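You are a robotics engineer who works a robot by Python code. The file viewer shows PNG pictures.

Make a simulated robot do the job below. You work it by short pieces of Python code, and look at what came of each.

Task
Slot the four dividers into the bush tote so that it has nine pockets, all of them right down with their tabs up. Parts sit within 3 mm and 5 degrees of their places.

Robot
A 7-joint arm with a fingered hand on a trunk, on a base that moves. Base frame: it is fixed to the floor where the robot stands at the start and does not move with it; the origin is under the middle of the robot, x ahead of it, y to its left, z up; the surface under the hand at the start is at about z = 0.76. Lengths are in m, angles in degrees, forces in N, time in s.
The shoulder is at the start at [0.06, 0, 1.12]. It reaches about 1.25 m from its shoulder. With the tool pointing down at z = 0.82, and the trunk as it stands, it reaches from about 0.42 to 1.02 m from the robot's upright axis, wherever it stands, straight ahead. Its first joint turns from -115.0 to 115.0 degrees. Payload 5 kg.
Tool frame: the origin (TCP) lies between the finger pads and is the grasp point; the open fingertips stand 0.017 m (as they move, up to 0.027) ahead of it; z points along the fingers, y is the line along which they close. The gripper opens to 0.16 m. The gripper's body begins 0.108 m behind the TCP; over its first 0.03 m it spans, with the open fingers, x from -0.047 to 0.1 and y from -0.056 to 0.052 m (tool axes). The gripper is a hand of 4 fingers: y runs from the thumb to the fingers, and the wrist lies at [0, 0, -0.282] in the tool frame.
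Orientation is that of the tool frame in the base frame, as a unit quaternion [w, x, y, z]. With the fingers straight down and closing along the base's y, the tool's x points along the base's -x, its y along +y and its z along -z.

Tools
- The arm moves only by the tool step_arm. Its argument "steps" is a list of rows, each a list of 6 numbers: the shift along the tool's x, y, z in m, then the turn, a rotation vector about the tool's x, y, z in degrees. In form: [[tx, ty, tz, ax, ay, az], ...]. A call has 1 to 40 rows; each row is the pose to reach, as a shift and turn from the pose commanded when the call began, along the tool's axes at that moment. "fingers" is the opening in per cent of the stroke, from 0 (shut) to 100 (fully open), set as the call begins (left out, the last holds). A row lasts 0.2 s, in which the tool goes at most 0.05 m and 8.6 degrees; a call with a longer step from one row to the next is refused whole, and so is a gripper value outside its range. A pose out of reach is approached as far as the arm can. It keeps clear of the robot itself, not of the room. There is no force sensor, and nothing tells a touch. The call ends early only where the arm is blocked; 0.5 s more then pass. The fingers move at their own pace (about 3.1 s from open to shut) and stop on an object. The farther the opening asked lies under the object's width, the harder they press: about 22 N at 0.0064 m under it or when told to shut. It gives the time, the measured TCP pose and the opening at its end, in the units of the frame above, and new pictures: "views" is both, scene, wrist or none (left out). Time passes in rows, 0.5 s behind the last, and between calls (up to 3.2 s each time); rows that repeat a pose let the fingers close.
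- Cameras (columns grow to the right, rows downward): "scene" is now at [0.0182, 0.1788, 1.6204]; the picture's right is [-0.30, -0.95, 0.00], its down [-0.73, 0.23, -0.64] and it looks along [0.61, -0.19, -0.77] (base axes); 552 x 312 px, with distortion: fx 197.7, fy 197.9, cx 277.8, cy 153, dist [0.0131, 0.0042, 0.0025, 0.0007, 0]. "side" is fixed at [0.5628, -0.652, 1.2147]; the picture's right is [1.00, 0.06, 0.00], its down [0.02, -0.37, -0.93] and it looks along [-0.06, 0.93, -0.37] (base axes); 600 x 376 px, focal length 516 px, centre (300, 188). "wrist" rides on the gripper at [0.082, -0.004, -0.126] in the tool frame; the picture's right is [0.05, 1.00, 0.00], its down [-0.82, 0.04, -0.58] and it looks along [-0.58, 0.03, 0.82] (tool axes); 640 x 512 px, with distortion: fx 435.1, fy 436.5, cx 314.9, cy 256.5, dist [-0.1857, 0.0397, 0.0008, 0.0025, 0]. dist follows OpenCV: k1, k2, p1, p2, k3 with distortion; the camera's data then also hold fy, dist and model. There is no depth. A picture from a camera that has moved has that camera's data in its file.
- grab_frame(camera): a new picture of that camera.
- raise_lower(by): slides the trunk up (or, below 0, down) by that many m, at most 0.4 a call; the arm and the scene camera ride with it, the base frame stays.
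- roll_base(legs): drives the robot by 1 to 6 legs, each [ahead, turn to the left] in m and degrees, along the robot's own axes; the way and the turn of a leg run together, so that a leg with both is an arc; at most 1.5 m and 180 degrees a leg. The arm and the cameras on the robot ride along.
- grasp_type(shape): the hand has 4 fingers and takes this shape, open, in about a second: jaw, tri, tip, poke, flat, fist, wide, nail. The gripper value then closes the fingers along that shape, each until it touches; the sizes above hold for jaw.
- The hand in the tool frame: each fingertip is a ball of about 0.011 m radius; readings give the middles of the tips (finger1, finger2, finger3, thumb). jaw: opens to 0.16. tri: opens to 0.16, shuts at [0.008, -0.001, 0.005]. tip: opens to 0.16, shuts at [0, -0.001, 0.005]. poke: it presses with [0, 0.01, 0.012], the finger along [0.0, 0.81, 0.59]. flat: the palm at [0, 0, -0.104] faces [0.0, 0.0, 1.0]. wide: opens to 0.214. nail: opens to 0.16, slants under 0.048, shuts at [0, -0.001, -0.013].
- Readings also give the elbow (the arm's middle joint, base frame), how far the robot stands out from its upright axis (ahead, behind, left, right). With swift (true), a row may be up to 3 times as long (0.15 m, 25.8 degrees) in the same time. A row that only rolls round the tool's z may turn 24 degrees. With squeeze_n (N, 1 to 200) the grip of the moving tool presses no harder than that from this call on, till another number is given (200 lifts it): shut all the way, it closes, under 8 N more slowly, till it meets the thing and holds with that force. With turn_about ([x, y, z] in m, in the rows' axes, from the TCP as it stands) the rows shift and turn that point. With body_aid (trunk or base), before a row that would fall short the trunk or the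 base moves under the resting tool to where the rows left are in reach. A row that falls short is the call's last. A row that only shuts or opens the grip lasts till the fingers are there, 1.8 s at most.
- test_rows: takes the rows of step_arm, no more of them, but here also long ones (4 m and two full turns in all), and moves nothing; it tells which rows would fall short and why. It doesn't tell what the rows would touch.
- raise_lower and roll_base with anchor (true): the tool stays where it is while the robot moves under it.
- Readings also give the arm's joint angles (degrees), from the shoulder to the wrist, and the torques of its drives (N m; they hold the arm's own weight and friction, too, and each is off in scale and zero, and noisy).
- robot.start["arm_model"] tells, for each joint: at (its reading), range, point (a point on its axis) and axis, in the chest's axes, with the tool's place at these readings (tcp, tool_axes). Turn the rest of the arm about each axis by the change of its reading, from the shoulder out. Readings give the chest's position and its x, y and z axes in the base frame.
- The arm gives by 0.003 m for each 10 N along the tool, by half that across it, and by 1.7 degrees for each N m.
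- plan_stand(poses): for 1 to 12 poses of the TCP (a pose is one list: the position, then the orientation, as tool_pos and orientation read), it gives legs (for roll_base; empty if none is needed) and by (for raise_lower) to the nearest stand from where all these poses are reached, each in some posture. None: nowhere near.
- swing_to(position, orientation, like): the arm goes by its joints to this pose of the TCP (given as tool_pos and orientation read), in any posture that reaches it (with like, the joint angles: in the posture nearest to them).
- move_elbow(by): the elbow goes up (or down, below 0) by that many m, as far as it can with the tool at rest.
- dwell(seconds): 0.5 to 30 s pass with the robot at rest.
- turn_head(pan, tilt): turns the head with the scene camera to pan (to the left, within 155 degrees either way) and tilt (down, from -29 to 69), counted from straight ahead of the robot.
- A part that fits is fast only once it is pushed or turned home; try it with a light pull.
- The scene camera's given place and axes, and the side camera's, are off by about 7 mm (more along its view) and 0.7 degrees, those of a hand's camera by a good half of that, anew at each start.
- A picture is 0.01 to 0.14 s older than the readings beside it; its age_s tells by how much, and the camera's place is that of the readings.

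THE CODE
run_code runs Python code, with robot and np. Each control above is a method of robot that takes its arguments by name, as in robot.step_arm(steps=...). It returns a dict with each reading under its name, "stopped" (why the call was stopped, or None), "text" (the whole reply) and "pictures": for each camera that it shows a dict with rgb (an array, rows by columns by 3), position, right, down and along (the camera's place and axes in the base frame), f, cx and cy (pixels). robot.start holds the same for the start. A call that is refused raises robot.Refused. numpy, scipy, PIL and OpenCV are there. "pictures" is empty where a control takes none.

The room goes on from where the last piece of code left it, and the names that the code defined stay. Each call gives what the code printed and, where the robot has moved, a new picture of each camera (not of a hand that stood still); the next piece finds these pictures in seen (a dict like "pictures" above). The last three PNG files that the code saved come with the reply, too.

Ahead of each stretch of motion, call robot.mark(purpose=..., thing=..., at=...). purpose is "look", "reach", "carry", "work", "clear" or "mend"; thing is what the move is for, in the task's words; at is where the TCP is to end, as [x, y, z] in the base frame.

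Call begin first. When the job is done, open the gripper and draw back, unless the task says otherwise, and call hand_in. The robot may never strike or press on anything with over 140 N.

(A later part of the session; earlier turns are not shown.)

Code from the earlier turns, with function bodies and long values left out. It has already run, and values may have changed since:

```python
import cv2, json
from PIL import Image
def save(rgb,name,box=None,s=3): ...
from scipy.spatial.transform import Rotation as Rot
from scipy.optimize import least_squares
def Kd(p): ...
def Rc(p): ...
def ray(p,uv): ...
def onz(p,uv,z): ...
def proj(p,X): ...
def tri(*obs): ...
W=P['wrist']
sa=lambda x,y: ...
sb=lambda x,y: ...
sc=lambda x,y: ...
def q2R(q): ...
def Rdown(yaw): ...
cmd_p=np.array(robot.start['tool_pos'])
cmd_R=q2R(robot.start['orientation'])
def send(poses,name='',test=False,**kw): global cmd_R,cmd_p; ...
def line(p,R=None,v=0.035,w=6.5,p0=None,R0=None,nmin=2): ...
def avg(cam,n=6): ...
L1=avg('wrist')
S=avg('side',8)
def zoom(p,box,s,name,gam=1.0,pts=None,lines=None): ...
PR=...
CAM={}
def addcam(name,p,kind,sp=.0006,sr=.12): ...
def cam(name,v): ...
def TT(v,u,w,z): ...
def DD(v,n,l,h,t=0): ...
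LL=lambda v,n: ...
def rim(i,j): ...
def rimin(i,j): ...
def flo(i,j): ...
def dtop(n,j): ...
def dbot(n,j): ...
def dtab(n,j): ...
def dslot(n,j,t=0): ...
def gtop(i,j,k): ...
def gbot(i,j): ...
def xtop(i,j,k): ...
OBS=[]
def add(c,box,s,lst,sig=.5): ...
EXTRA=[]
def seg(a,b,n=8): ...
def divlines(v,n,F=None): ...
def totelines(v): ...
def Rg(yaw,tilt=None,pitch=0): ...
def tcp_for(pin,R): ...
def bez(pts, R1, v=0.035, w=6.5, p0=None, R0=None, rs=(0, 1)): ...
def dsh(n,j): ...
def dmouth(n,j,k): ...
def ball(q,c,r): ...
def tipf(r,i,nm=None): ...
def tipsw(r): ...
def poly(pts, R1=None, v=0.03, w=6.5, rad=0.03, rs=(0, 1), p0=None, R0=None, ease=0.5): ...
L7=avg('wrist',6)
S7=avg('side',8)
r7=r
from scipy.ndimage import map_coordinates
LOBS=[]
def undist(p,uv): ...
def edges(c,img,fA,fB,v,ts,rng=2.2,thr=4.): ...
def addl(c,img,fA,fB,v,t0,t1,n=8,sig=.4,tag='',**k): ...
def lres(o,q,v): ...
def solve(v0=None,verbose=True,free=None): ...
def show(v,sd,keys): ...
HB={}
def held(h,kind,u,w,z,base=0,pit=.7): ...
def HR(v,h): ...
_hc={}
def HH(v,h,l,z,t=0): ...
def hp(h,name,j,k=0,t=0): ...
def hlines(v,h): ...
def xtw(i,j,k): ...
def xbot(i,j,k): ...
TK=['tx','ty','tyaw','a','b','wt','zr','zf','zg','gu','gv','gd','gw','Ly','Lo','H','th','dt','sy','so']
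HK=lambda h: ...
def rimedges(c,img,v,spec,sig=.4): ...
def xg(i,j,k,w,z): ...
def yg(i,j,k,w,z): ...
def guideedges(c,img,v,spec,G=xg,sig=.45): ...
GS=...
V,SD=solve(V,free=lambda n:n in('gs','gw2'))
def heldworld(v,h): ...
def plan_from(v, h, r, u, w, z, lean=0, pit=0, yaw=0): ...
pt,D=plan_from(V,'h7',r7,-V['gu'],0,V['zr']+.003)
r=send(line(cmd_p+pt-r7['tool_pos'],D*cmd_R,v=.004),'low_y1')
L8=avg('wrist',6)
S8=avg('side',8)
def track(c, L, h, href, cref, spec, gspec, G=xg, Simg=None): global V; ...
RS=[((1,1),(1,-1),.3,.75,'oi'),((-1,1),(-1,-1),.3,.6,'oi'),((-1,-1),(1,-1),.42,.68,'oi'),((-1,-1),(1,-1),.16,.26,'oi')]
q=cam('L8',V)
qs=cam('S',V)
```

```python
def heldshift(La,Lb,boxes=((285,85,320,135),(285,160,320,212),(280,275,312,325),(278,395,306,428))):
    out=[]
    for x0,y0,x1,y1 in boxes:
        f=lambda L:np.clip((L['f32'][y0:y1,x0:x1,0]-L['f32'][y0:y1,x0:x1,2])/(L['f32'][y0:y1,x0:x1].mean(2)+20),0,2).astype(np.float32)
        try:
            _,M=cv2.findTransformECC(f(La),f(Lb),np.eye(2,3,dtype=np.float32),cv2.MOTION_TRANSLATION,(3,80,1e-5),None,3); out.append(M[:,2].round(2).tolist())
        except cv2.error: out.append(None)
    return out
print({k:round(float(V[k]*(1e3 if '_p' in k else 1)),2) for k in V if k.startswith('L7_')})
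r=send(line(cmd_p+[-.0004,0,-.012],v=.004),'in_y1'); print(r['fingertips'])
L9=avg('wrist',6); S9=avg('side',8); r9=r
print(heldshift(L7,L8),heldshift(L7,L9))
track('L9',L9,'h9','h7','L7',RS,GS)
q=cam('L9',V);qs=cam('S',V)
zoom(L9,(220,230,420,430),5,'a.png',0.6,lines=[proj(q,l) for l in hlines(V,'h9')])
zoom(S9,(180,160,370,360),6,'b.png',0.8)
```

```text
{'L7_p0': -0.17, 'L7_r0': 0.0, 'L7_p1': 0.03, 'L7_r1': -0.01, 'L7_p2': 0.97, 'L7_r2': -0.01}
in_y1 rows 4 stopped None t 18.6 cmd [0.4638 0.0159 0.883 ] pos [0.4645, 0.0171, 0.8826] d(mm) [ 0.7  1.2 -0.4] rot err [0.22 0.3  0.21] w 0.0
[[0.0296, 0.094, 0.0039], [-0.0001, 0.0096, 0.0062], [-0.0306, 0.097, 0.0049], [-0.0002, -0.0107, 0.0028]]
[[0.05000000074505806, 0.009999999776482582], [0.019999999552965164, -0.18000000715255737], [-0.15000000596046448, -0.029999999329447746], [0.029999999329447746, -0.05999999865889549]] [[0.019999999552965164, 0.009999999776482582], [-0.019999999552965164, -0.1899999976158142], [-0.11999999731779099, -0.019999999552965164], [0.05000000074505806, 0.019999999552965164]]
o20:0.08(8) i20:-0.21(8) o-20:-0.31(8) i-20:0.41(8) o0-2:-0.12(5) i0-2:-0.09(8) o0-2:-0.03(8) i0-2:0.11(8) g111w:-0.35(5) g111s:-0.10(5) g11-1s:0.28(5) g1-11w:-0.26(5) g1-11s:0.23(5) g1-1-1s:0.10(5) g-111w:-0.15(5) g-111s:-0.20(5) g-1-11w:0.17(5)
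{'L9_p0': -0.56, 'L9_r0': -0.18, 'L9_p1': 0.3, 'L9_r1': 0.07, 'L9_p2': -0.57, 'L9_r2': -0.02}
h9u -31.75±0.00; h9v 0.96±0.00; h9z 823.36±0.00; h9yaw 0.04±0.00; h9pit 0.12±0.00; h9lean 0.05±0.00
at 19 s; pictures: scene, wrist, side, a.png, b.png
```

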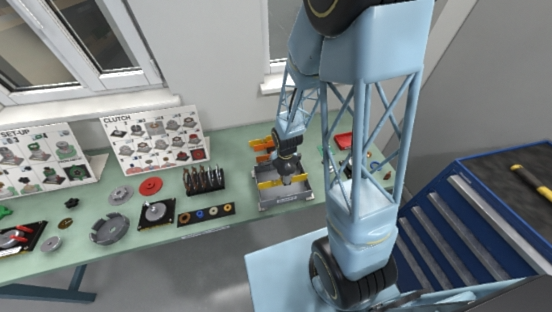

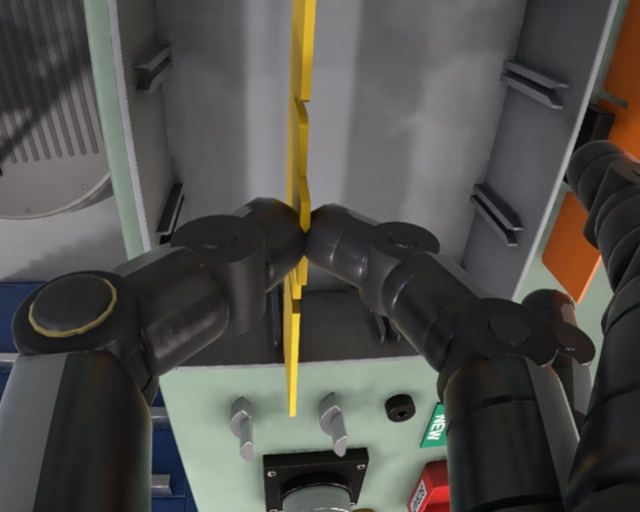

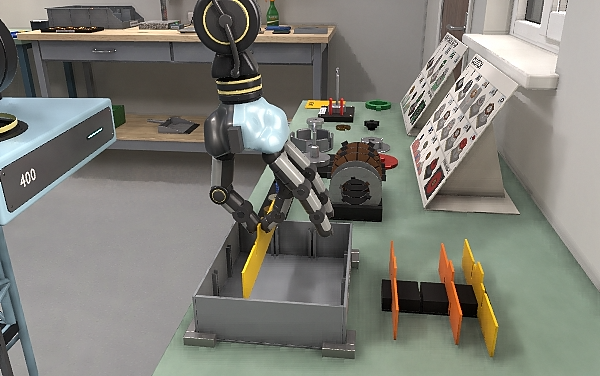

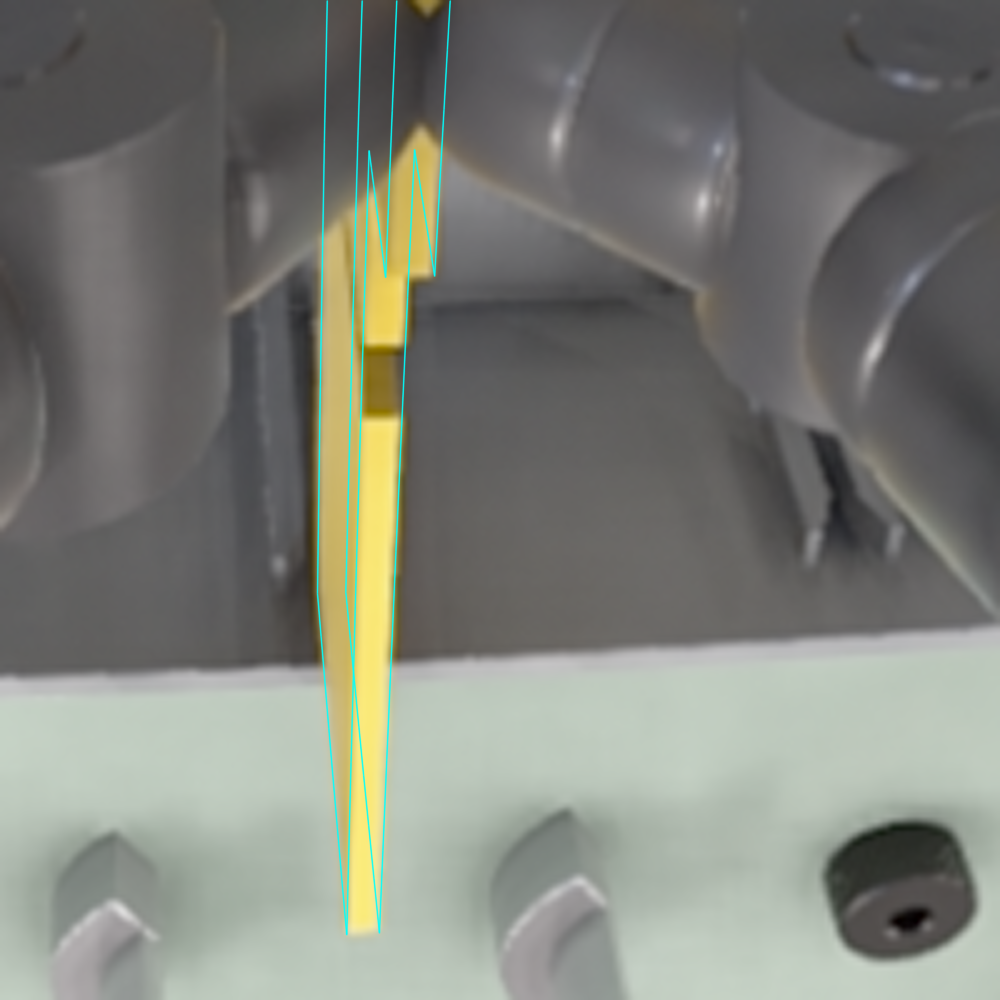

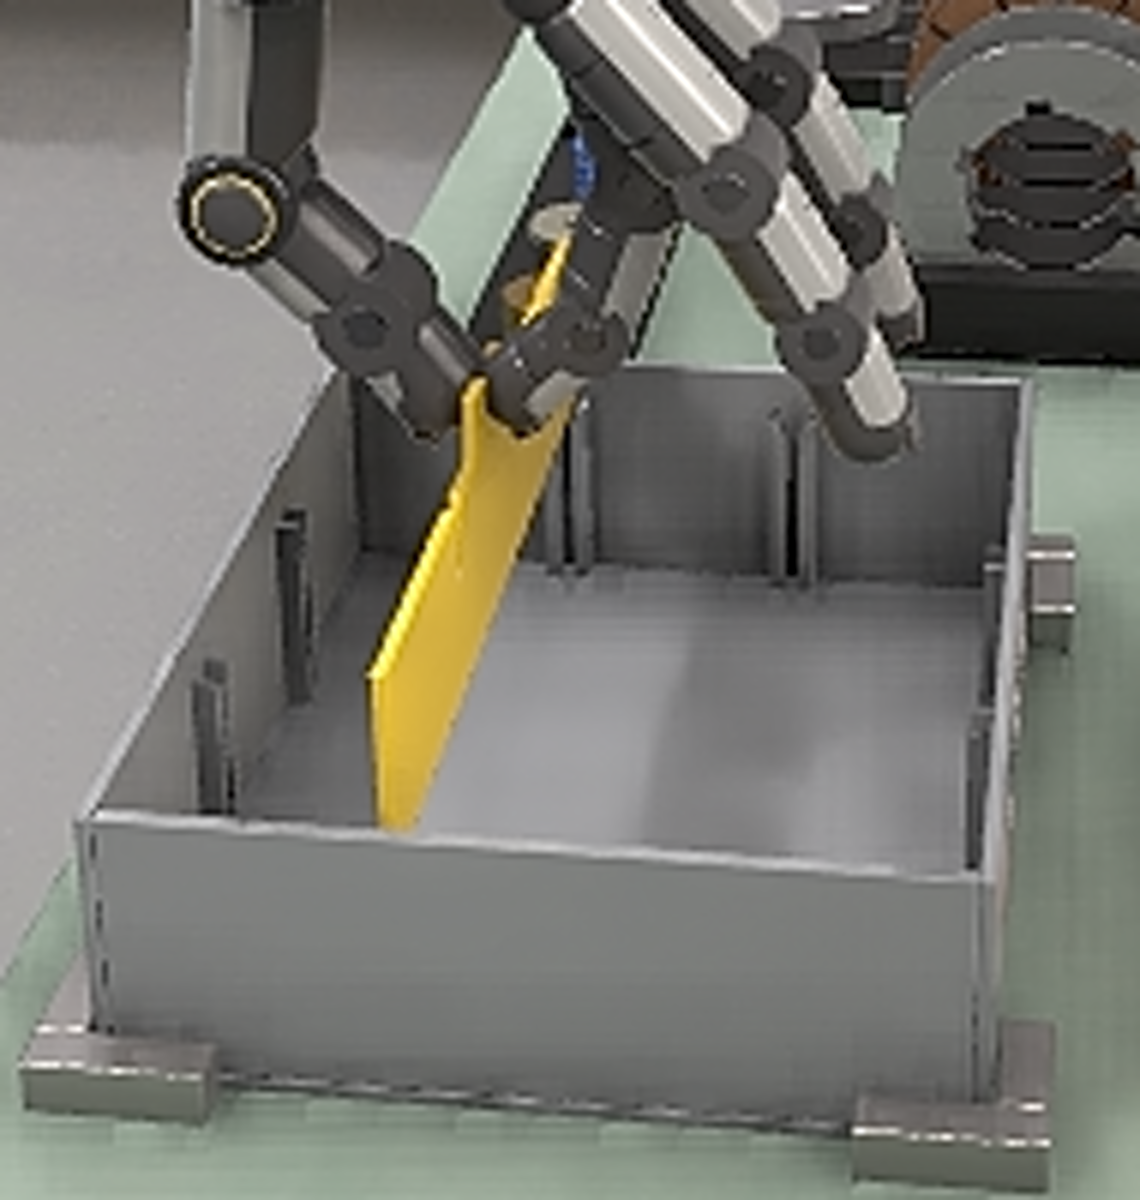

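```python
r=send(line(cmd_p+[-.0005,-.0005,-.0565],v=.008),'down_y1'); print(r['fingertips'])
L10=avg('wrist',6); S10=avg('side',8); r10=r
print(np.round(np.array(heldshift(L7,L10)),2).tolist())
track('L10',L10,'h10','h7','L7',[((1,1),(1,-1),.3,.4,'oi'),((-1,1),(-1,-1),.25,.5,'oi'),((-1,-1),(1,-1),.42,.6,'oi'),((-1,-1),(1,-1),.1,.26,'oi')],[g for g in GS if g[1]==1])
q=cam('L10',V);qs=cam('S',V)
zoom(L10,(0,0,640,512),2,'a.png',0.6,lines=[proj(q,l) for l in totelines(V)+hlines(V,'h10')])
zoom(S10,(180,190,370,360),6,'b.png',0.8,lines=[proj(qs,l) for l in hlines(V,'h10')])
```

```text
down_y1 rows 9 stopped None t 20.8 cmd [0.4633 0.0154 0.8265] pos [0.4625, 0.017, 0.8285] d(mm) [-0.8  1.6  2. ] rot err [0.21 0.13 0.29] w 0.0
[[0.0296, 0.094, 0.0039], [-0.0001, 0.0096, 0.0062], [-0.0306, 0.097, 0.0049], [-0.0002, -0.0107, 0.0028]]
[[0.53, 1.01], [0.81, -0.59], [-0.03, 1.3], [0.73, 3.5]]
o-20:0.25(8) i-20:-0.30(8) o0-2:-0.03(8) o0-2:-0.01(8) g111w:1.61(1) g11-1s:-0.17(4)
{'L10_p0': 0.92, 'L10_r0': -0.07, 'L10_p1': -0.36, 'L10_r1': -0.09, 'L10_p2': 0.3, 'L10_r2': -0.07}
h10u -32.17±0.00; h10v -1.63±0.00; h10z 770.18±0.00; h10yaw 0.06±0.00; h10pit 0.26±0.00; h10lean -0.01±0.00
at 21 s; pictures: scene, wrist, side, a.png, b.png
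```

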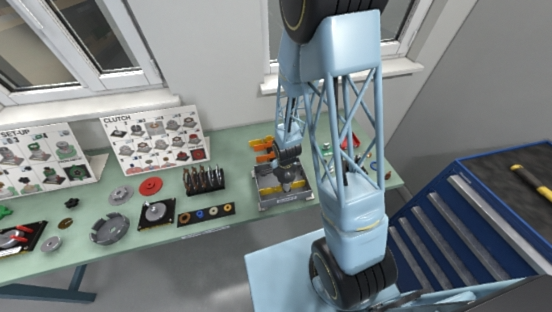

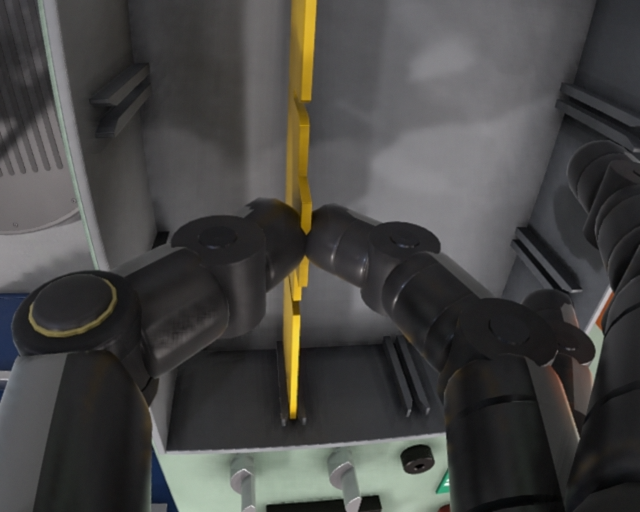

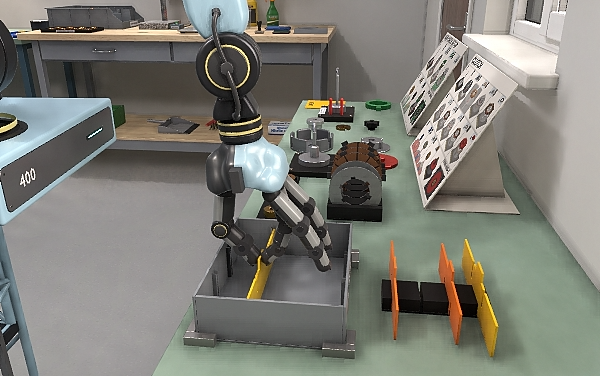

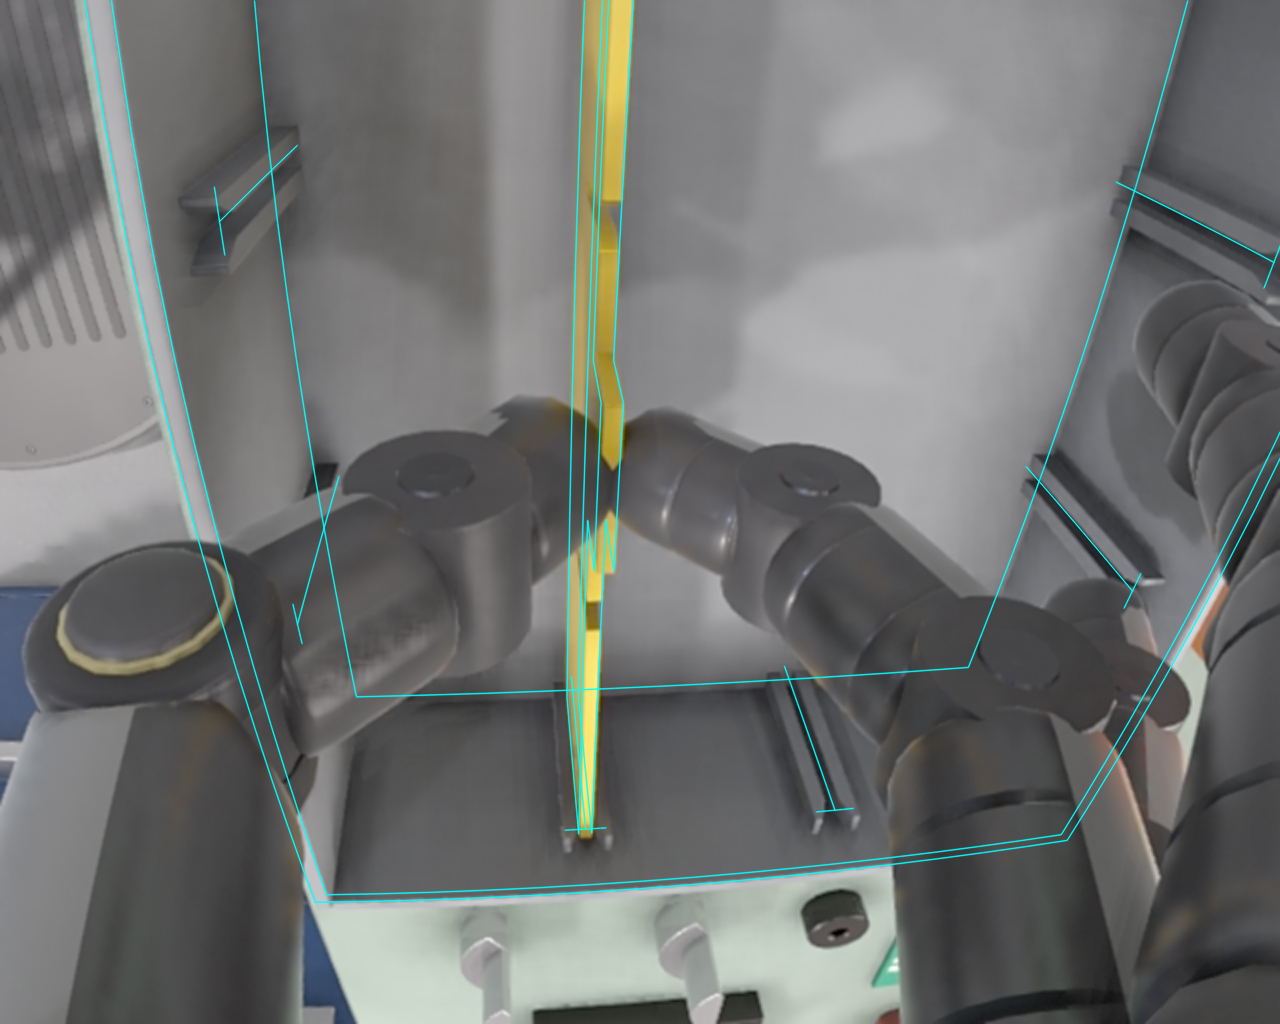

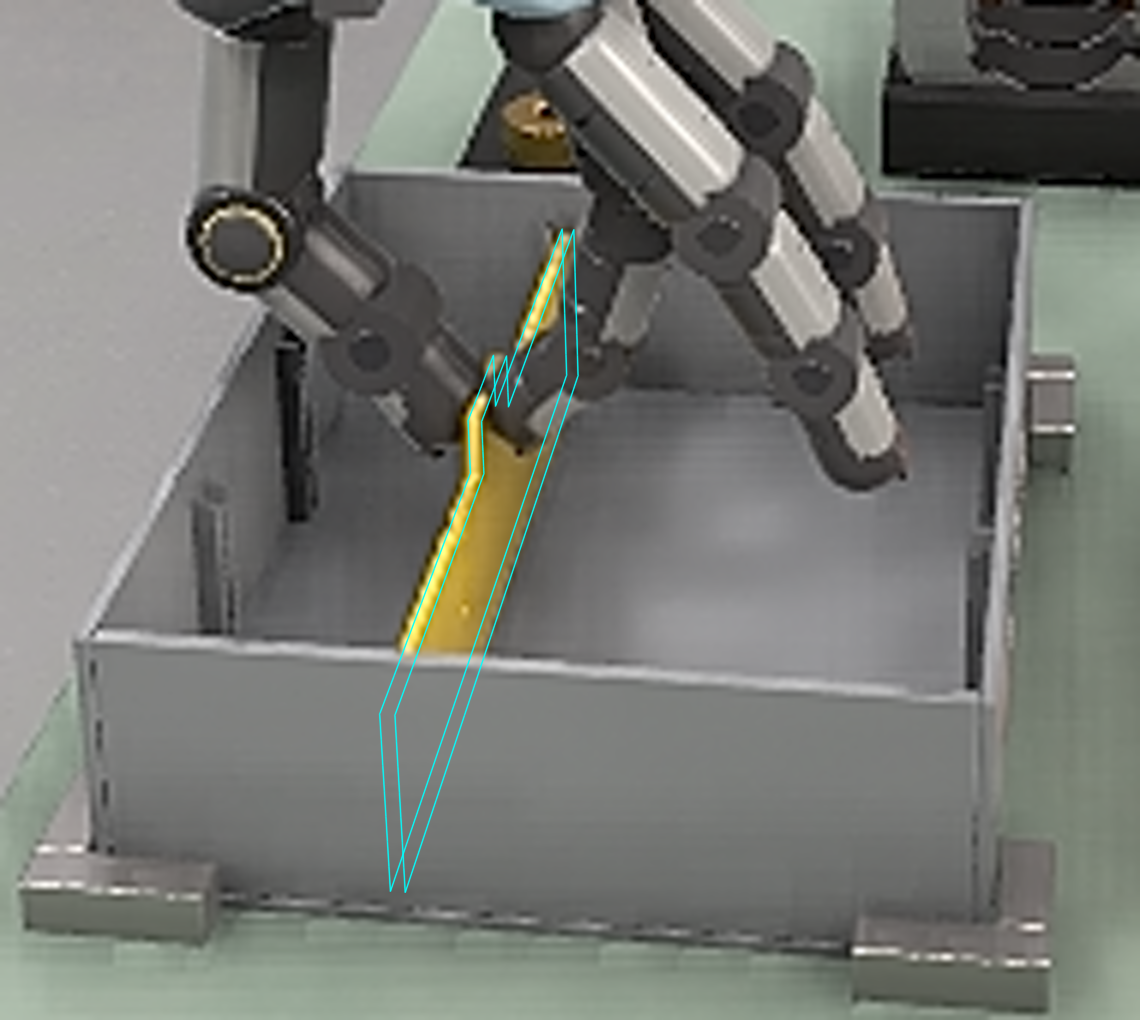

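```python
zoom(L10,(150,300,450,470),4,'a.png',0.5)
zoom(L10,(70,50,330,220),5,'b.png',0.5)
zoom(L10,(490,70,640,310),5,'c.png',0.5)
print(r9['joint torques'],r10['joint torques'])
```

```text
[-1.69, -19.99, 1.07, -10.13, 0.39, 0.03, -0.84] [-1.97, -20.11, 0.49, -6.57, 0.48, 0.38, -0.83]
at 21 s; pictures: a.png, b.png, c.png
```

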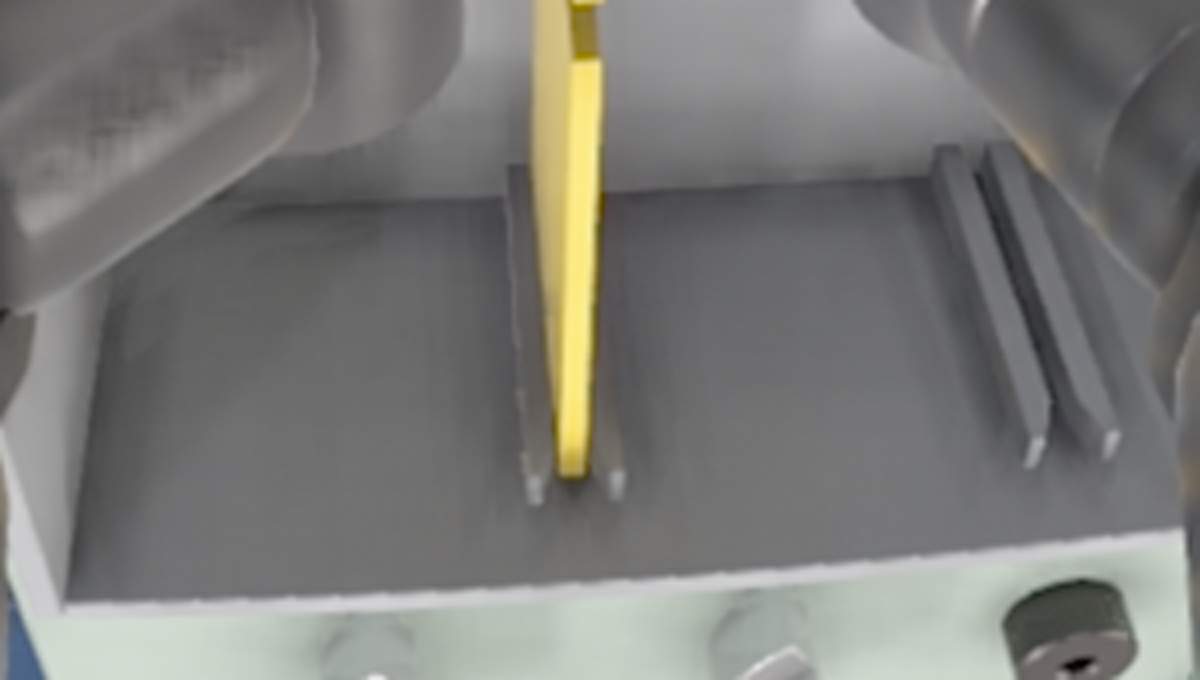

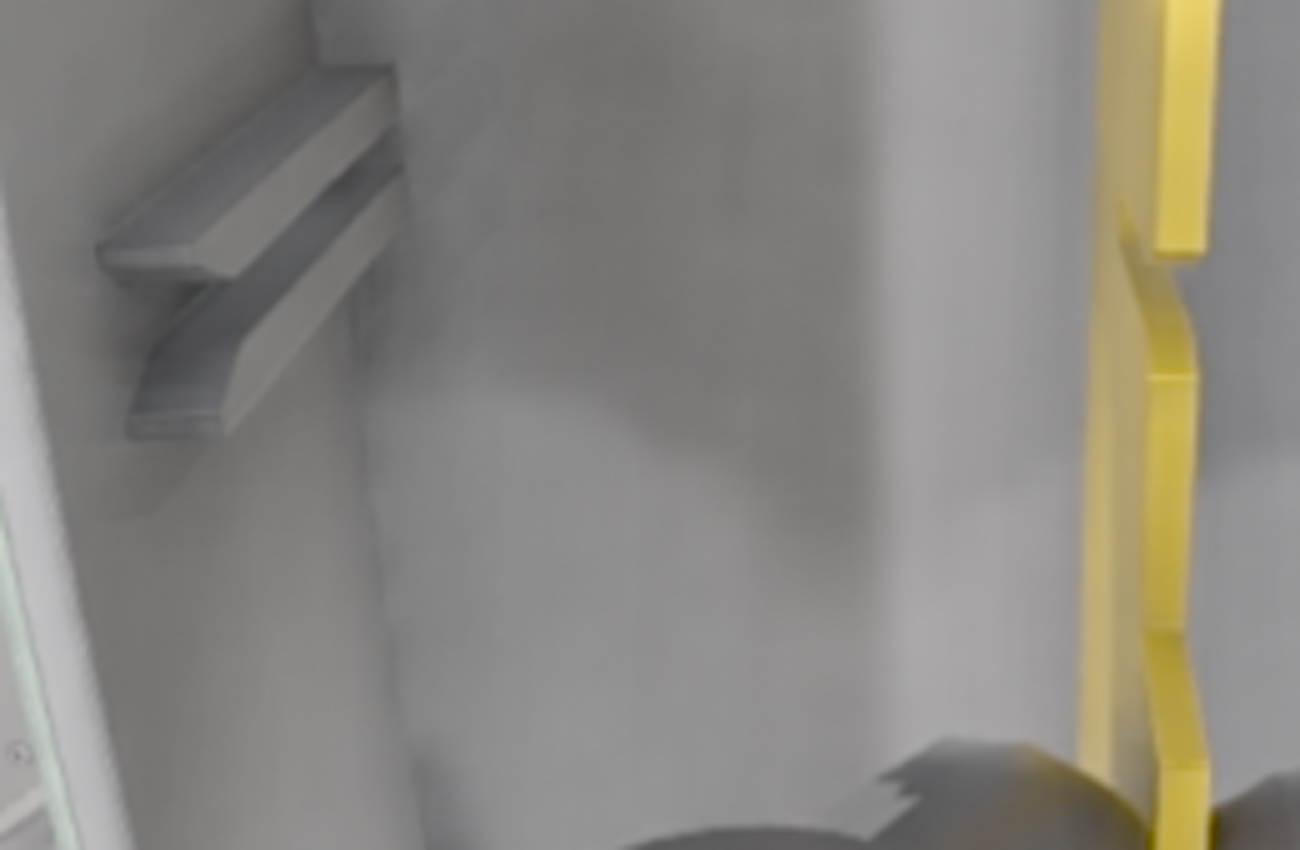

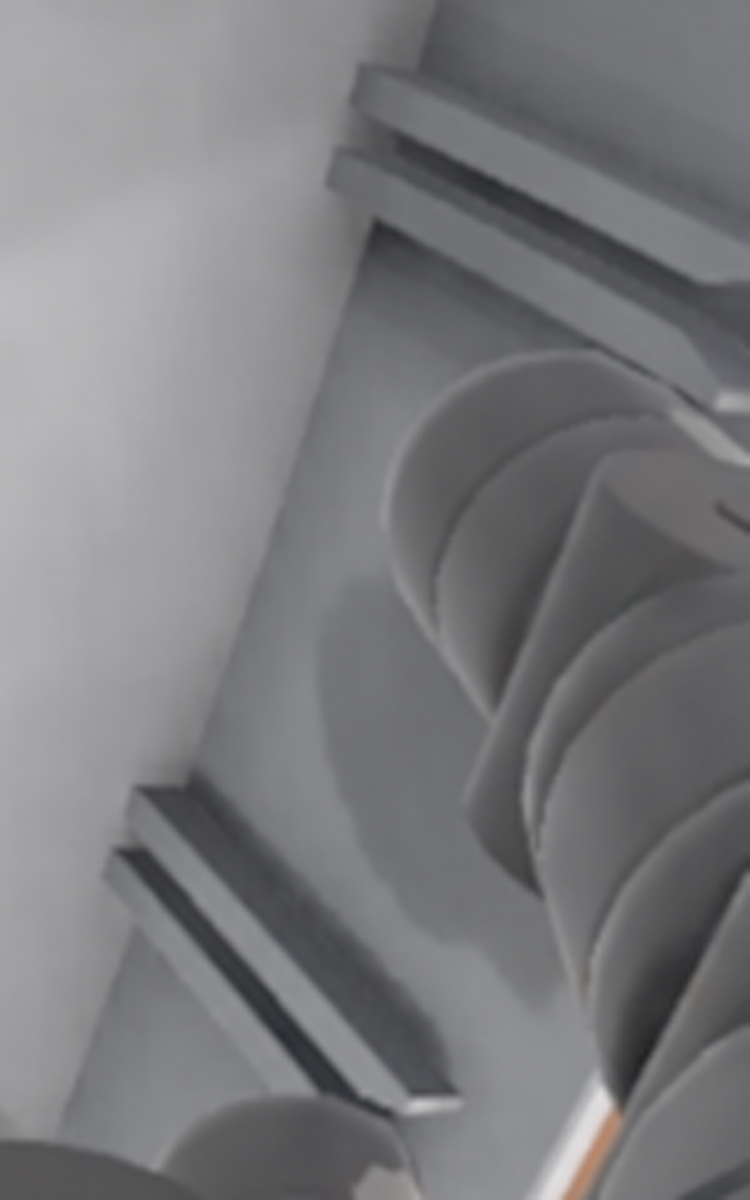

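```python
LOBS[:]=[o for o in LOBS if o[0]!='L10']
def gtw(i,j,k): return lambda v:TT(v,i*v['gu']+k*v['gw'],j*(v['b']-v['wt']),v['zg'])
add('L10',(150,300),4,[(gtop(-1,-1,-1),534,478),(gtw(-1,-1,-1),536,503),(gtop(-1,-1,1),617,472),(gtw(-1,-1,1),616,498),(gtop(1,-1,-1),1039,439),(gtw(1,-1,-1),1029,467),(gtop(1,-1,1),1115,432),(gtw(1,-1,1),1106,458),
 (yg(1,-1,-1,'gw2','zf'),939,146),(yg(1,-1,-1,'gs','zf'),961,145),(yg(1,-1,1,'gs','zf'),987,143),(yg(-1,-1,-1,'gw2','zf'),509,165),(rimin(-1,-1),65,603),(hp('h10','top',-1),571,477),(hp('h10','mouth',-1,-1),586,59)],.45)
add('L10',(70,50),5,[(xtop(-1,1,1),193,257),(xtw(-1,1,1),99,258),(xtop(-1,1,-1),221,424),(xtw(-1,1,-1),129,426),(xbot(-1,1,1),394,66),(xg(-1,1,-1,'gs','zf'),402,168),
 (hp('h10','mouth',1,1),1180,253),(hp('h10','mouth',1,-1),1173,376),(hp('h10','sh',1),1163,633),(hp('h10','tab',1),1183,766)],.45)
add('L10',(490,70),5,[(xbot(1,1,1),362,65),(xbot(1,1,-1),327,183),(xbot(1,-1,1),136,788),(xbot(1,-1,-1),105,877),(xtop(1,-1,1),403,1106),(xtw(1,-1,1),460,1102),(xtop(1,1,-1),717,400)],.45)
add('S',(180,190),6,[(hp('h10','tab',-1),472,412)],.8)
V,SD=solve(V,False,free=lambda n:n.startswith(('L10_','h10')))
addl('L10',L10,hp('h10','bot',1,t=-1),hp('h10','bot',-1,t=-1),V,.22,.42,tag='hb')
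rimedges('L10',L10,V,[((-1,1),(-1,-1),.25,.5,'oi'),((-1,-1),(1,-1),.05,.65,'i'),((-1,-1),(1,-1),.38,.6,'f'),((1,1),(1,-1),.4,.6,'f')])
V,SD=solve(V);show(V,SD,TK);show(V,SD,HK('h10'));show(V,SD,HK('h7'))
```

```text
cost 251.4 n 1040
W pts rms 0.38 max 1.04@2
L1 pts rms 0.96 max 3.42@41 lines o20:-0.16/0.13 i20:-0.04/0.09 o-20:0.13/0.17 i-20:-0.05/0.06 o02:0.07/0.07 i02:-0.11/0.21 i0-2:-0.10/0.07
S pts rms 0.48 max 2.02@37 lines i02:-0.11/0.72 o0-2:-0.02/0.14 hb:-0.28/0.05
C pts rms 0.27 max 0.83@6
L2 pts rms 0.87 max 4.64@24
L3 pts rms 0.38 max 1.05@15
L5 pts rms 0.41 max 0.89@2
L7 pts rms 0.32 max 1.02@17 lines o20:-0.37/0.24 i20:0.33/0.23 o-20:-0.26/0.19 i-20:0.35/0.11 i0-2:-0.09/0.06 o0-2:0.08/0.06 i0-2:0.03/0.06 hb:-0.06/0.22 hb2:0.16/0.08 g111w:-0.16/0.07 g111s:0.04/0.07 g11-1s:0.13/0.10 g1-11w:-0.10/0.04 g1-11s:0.27/0.09 g1-1-1s:0.05/0.07 g-111w:-0.04/0.05 g-111s:-0.03/0.05 g-1-11w:0.08/0.04
L8 lines o20:-0.21/0.18 i20:0.17/0.58 o-20:-0.28/0.19 i-20:0.30/0.12 o0-2:-0.03/0.10 i0-2:-0.04/0.05 o0-2:-0.01/0.08 i0-2:0.04/0.10 g111w:-0.20/0.07 g111s:-0.02/0.08 g11-1s:0.08/0.10 g1-11w:-0.11/0.09 g1-11s:0.23/0.05 g1-1-1s:0.02/0.08 g-111w:-0.15/0.02 g-111s:-0.07/0.08 g-1-11w:0.18/0.07
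L9 lines o20:0.09/0.13 i20:-0.14/0.73 o-20:-0.31/0.19 i-20:0.35/0.10 o0-2:-0.05/0.13 i0-2:-0.06/0.10 o0-2:-0.02/0.17 i0-2:0.09/0.17 g111w:-0.24/0.15 g111s:-0.11/0.05 g11-1s:0.10/0.19 g1-11w:-0.17/0.06 g1-11s:0.25/0.09 g1-1-1s:0.02/0.08 g-111w:-0.19/0.12 g-111s:-0.12/0.12 g-1-11w:0.20/0.06
L10 pts rms 0.41 max 1.28@12 lines hb:-0.10/0.57 o-20:0.34/0.13 i-20:-0.11/0.51 i0-2:-0.17/0.15 f0-2:0.06/0.10 f20:0.08/0.09
tx 496.06±0.42; ty 14.71±0.51; tyaw -3.88±0.10; a 99.50±0.16; b 119.05±0.21; wt 3.39±0.03; zr 832.90±0.54; zf 767.50±0.58; zg 820.82±0.56; gu 32.53±0.09; gv 39.01±0.07; gd 5.99±0.05; gw 5.16±0.04; Ly 114.72±0.24; Lo 95.01±0.22; H 47.59±0.32; th 14.82±0.12; dt 3.42±0.27; sy 38.86±0.09; so 32.47±0.21
h10u -32.88±0.17; h10v 0.43±0.44; h10z 770.86±0.81; h10yaw -0.03±0.09; h10pit 0.25±0.22; h10lean 0.22±0.19
h7u -34.19±0.17; h7v 0.92±0.27; h7z 843.23±0.65; h7yaw 0.04±0.05; h7pit 0.17±0.15; h7lean 1.77±0.18
at 21 s; pictures: none, as the robot has not moved
```

```python
robot.mark(purpose='work',thing='first yellow divider',at=[float(x) for x in cmd_p+[0,0,-.004]])
r=send(line(cmd_p+[0,0,-.004],v=.002),'press_y1'); print(r['fingertips'],r['joint torques'])
L11=avg('wrist',6); S11=avg('side',8); r11=r
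print(np.round(np.array(heldshift(L7,L11)),2).tolist())
a=zoom(L10,(150,300,450,470),4,None,0.5);b=zoom(L11,(150,300,450,470),4,None,0.5)
Image.fromarray(np.vstack([a,b])).save('a.png')
a=zoom(S10,(235,215,295,305),9,None,0.7);b=zoom(S11,(235,215,295,305),9,None,0.7)
Image.fromarray(np.hstack([a,b])).save('b.png')
```

```text
press_y1 rows 3 stopped None t 21.5 cmd [0.4633 0.0154 0.8225] pos [0.4631, 0.0165, 0.8281] d(mm) [-0.2  1.1  5.6] rot err [ 0.2  -0.03  0.29] w 0.0
[[0.0296, 0.094, 0.0039], [-0.0001, 0.0096, 0.0062], [-0.0306, 0.097, 0.0049], [-0.0002, -0.0104, 0.003]] [-2.11, -17.16, 0.63, -5.36, 0.42, 0.68, -0.83]
[[0.89, 1.78], [1.52, -0.54], [0.31, 2.87], [1.01, 4.92]]
at 21 s; pictures: scene, wrist, side, a.png, b.png
```

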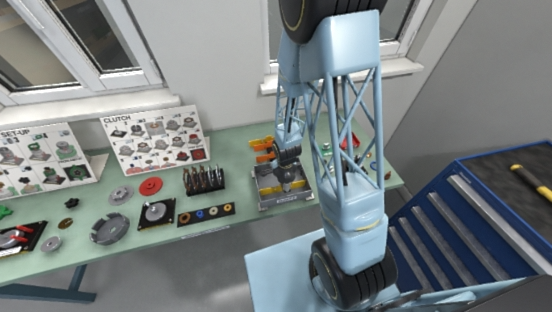

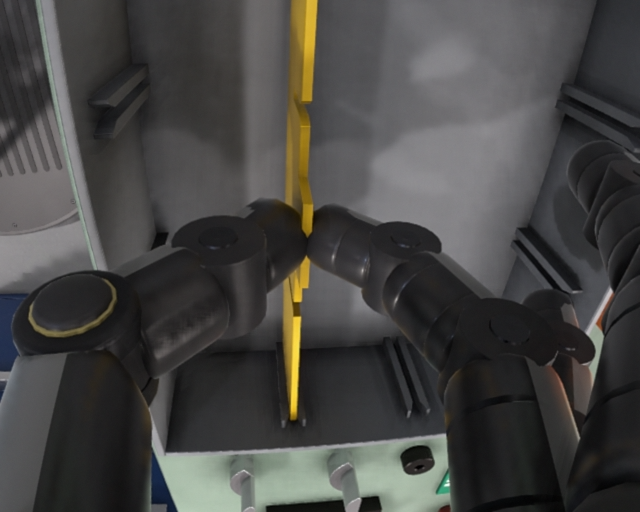

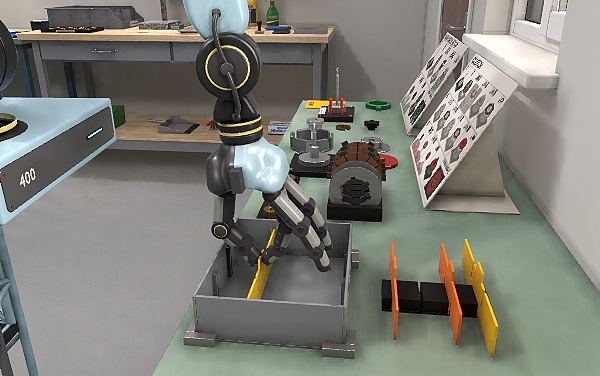

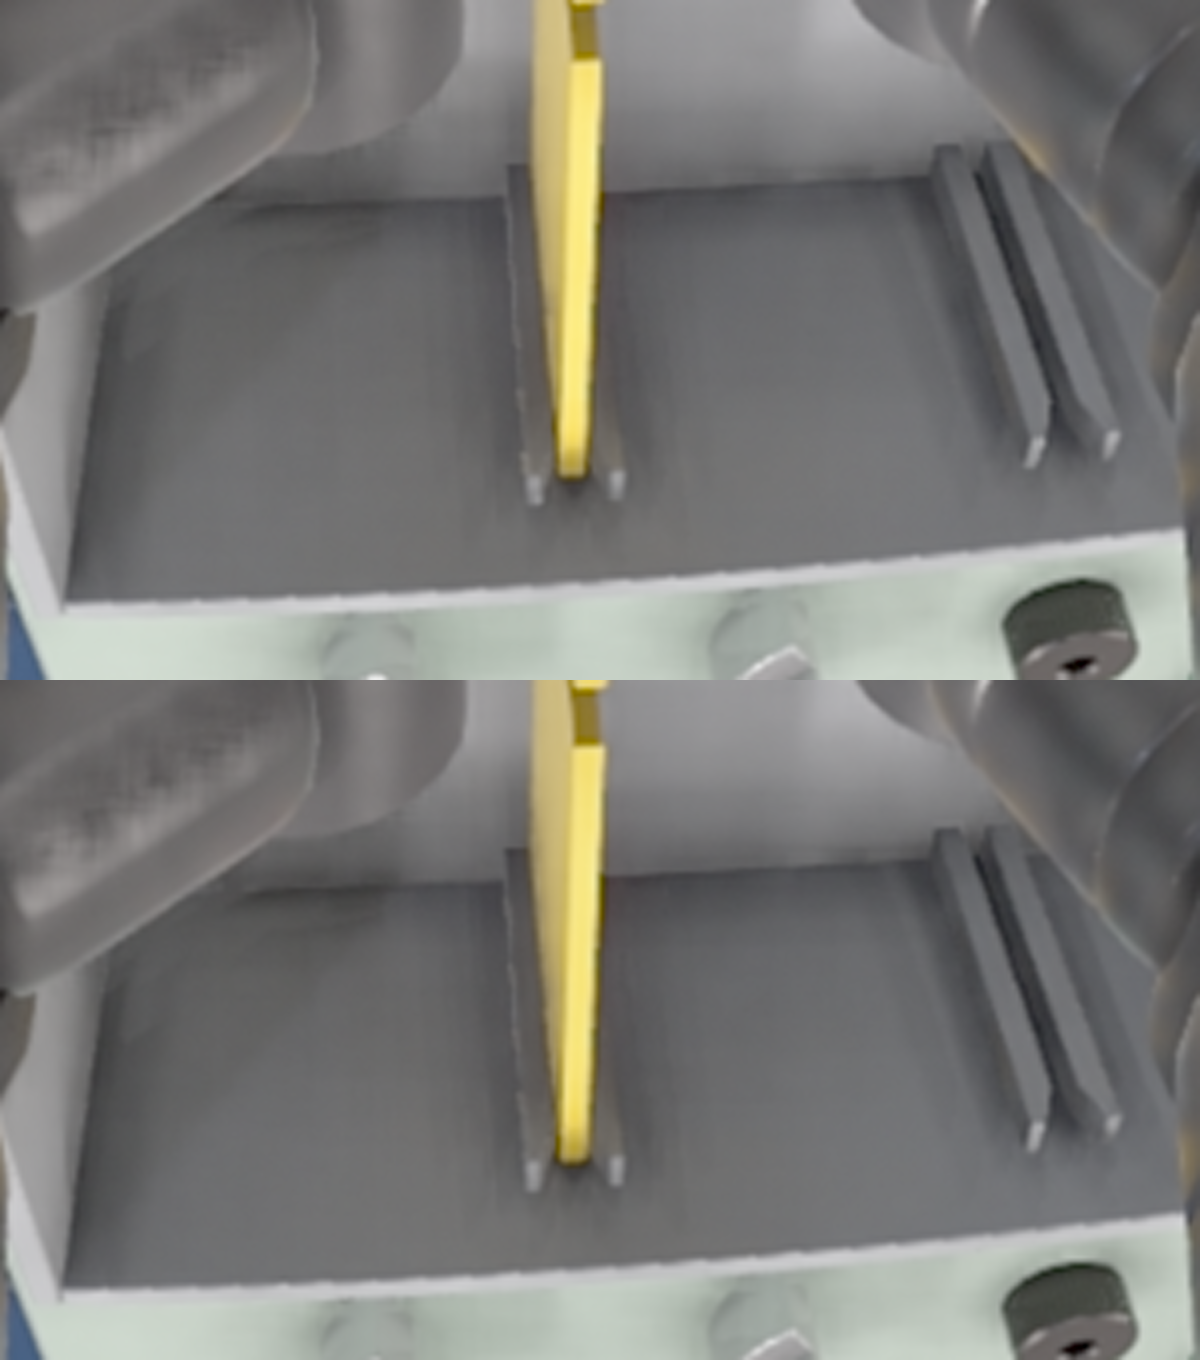

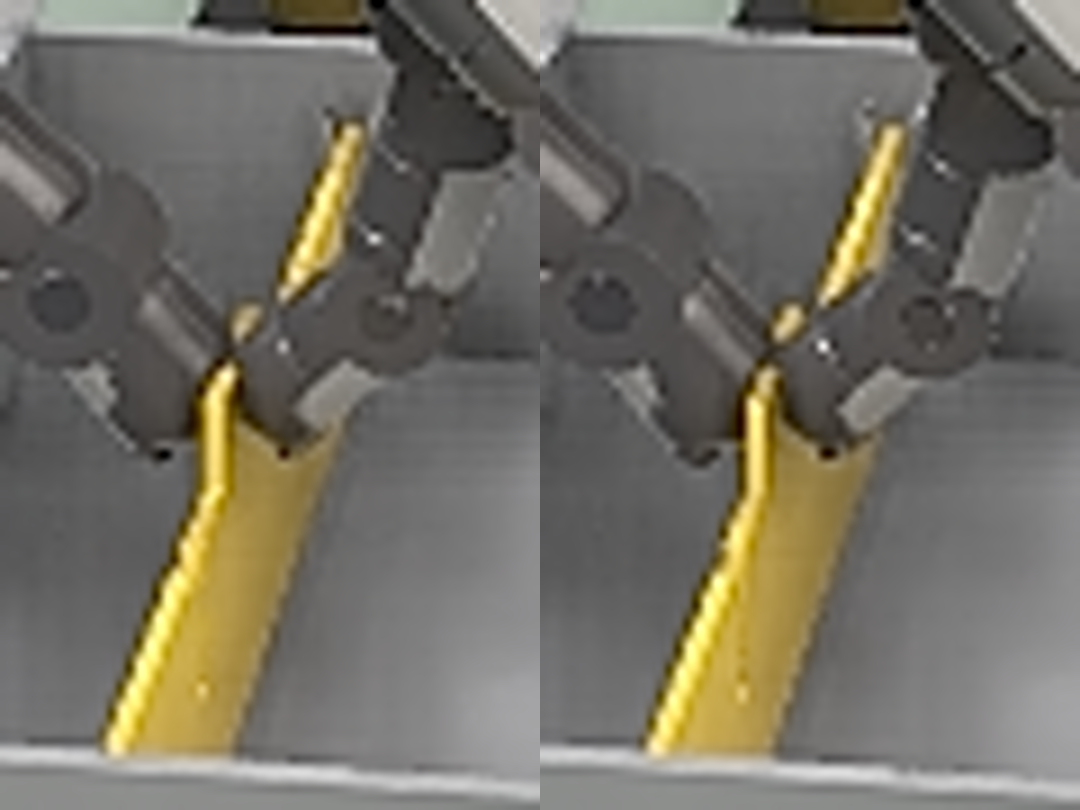

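```python
ims=[]
for c,L,box in(('L7',L7,(525,170,605,300)),('L8',L8,(525,170,605,300))):
    q=cam(c,V); ims.append(zoom(L,box,8,None,0.6,lines=[proj(q,l) for l in divlines(V,'o1')] if c=='L8' else None))
Image.fromarray(np.hstack(ims)).save('a.png')
q=cam('W',V)
a=zoom(W,(0,135,115,290),6,None,0.6);b=zoom(W,(0,135,115,290),6,None,0.6,lines=[proj(q,l) for n in('o1','y1','y2') for l in divlines(V,n)])
Image.fromarray(np.hstack([a,b])).save('b.png')
zoom(S11,(372,270,502,365),10,'c.png',0.5)
```

```text
at 21 s; pictures: a.png, b.png, c.png
```

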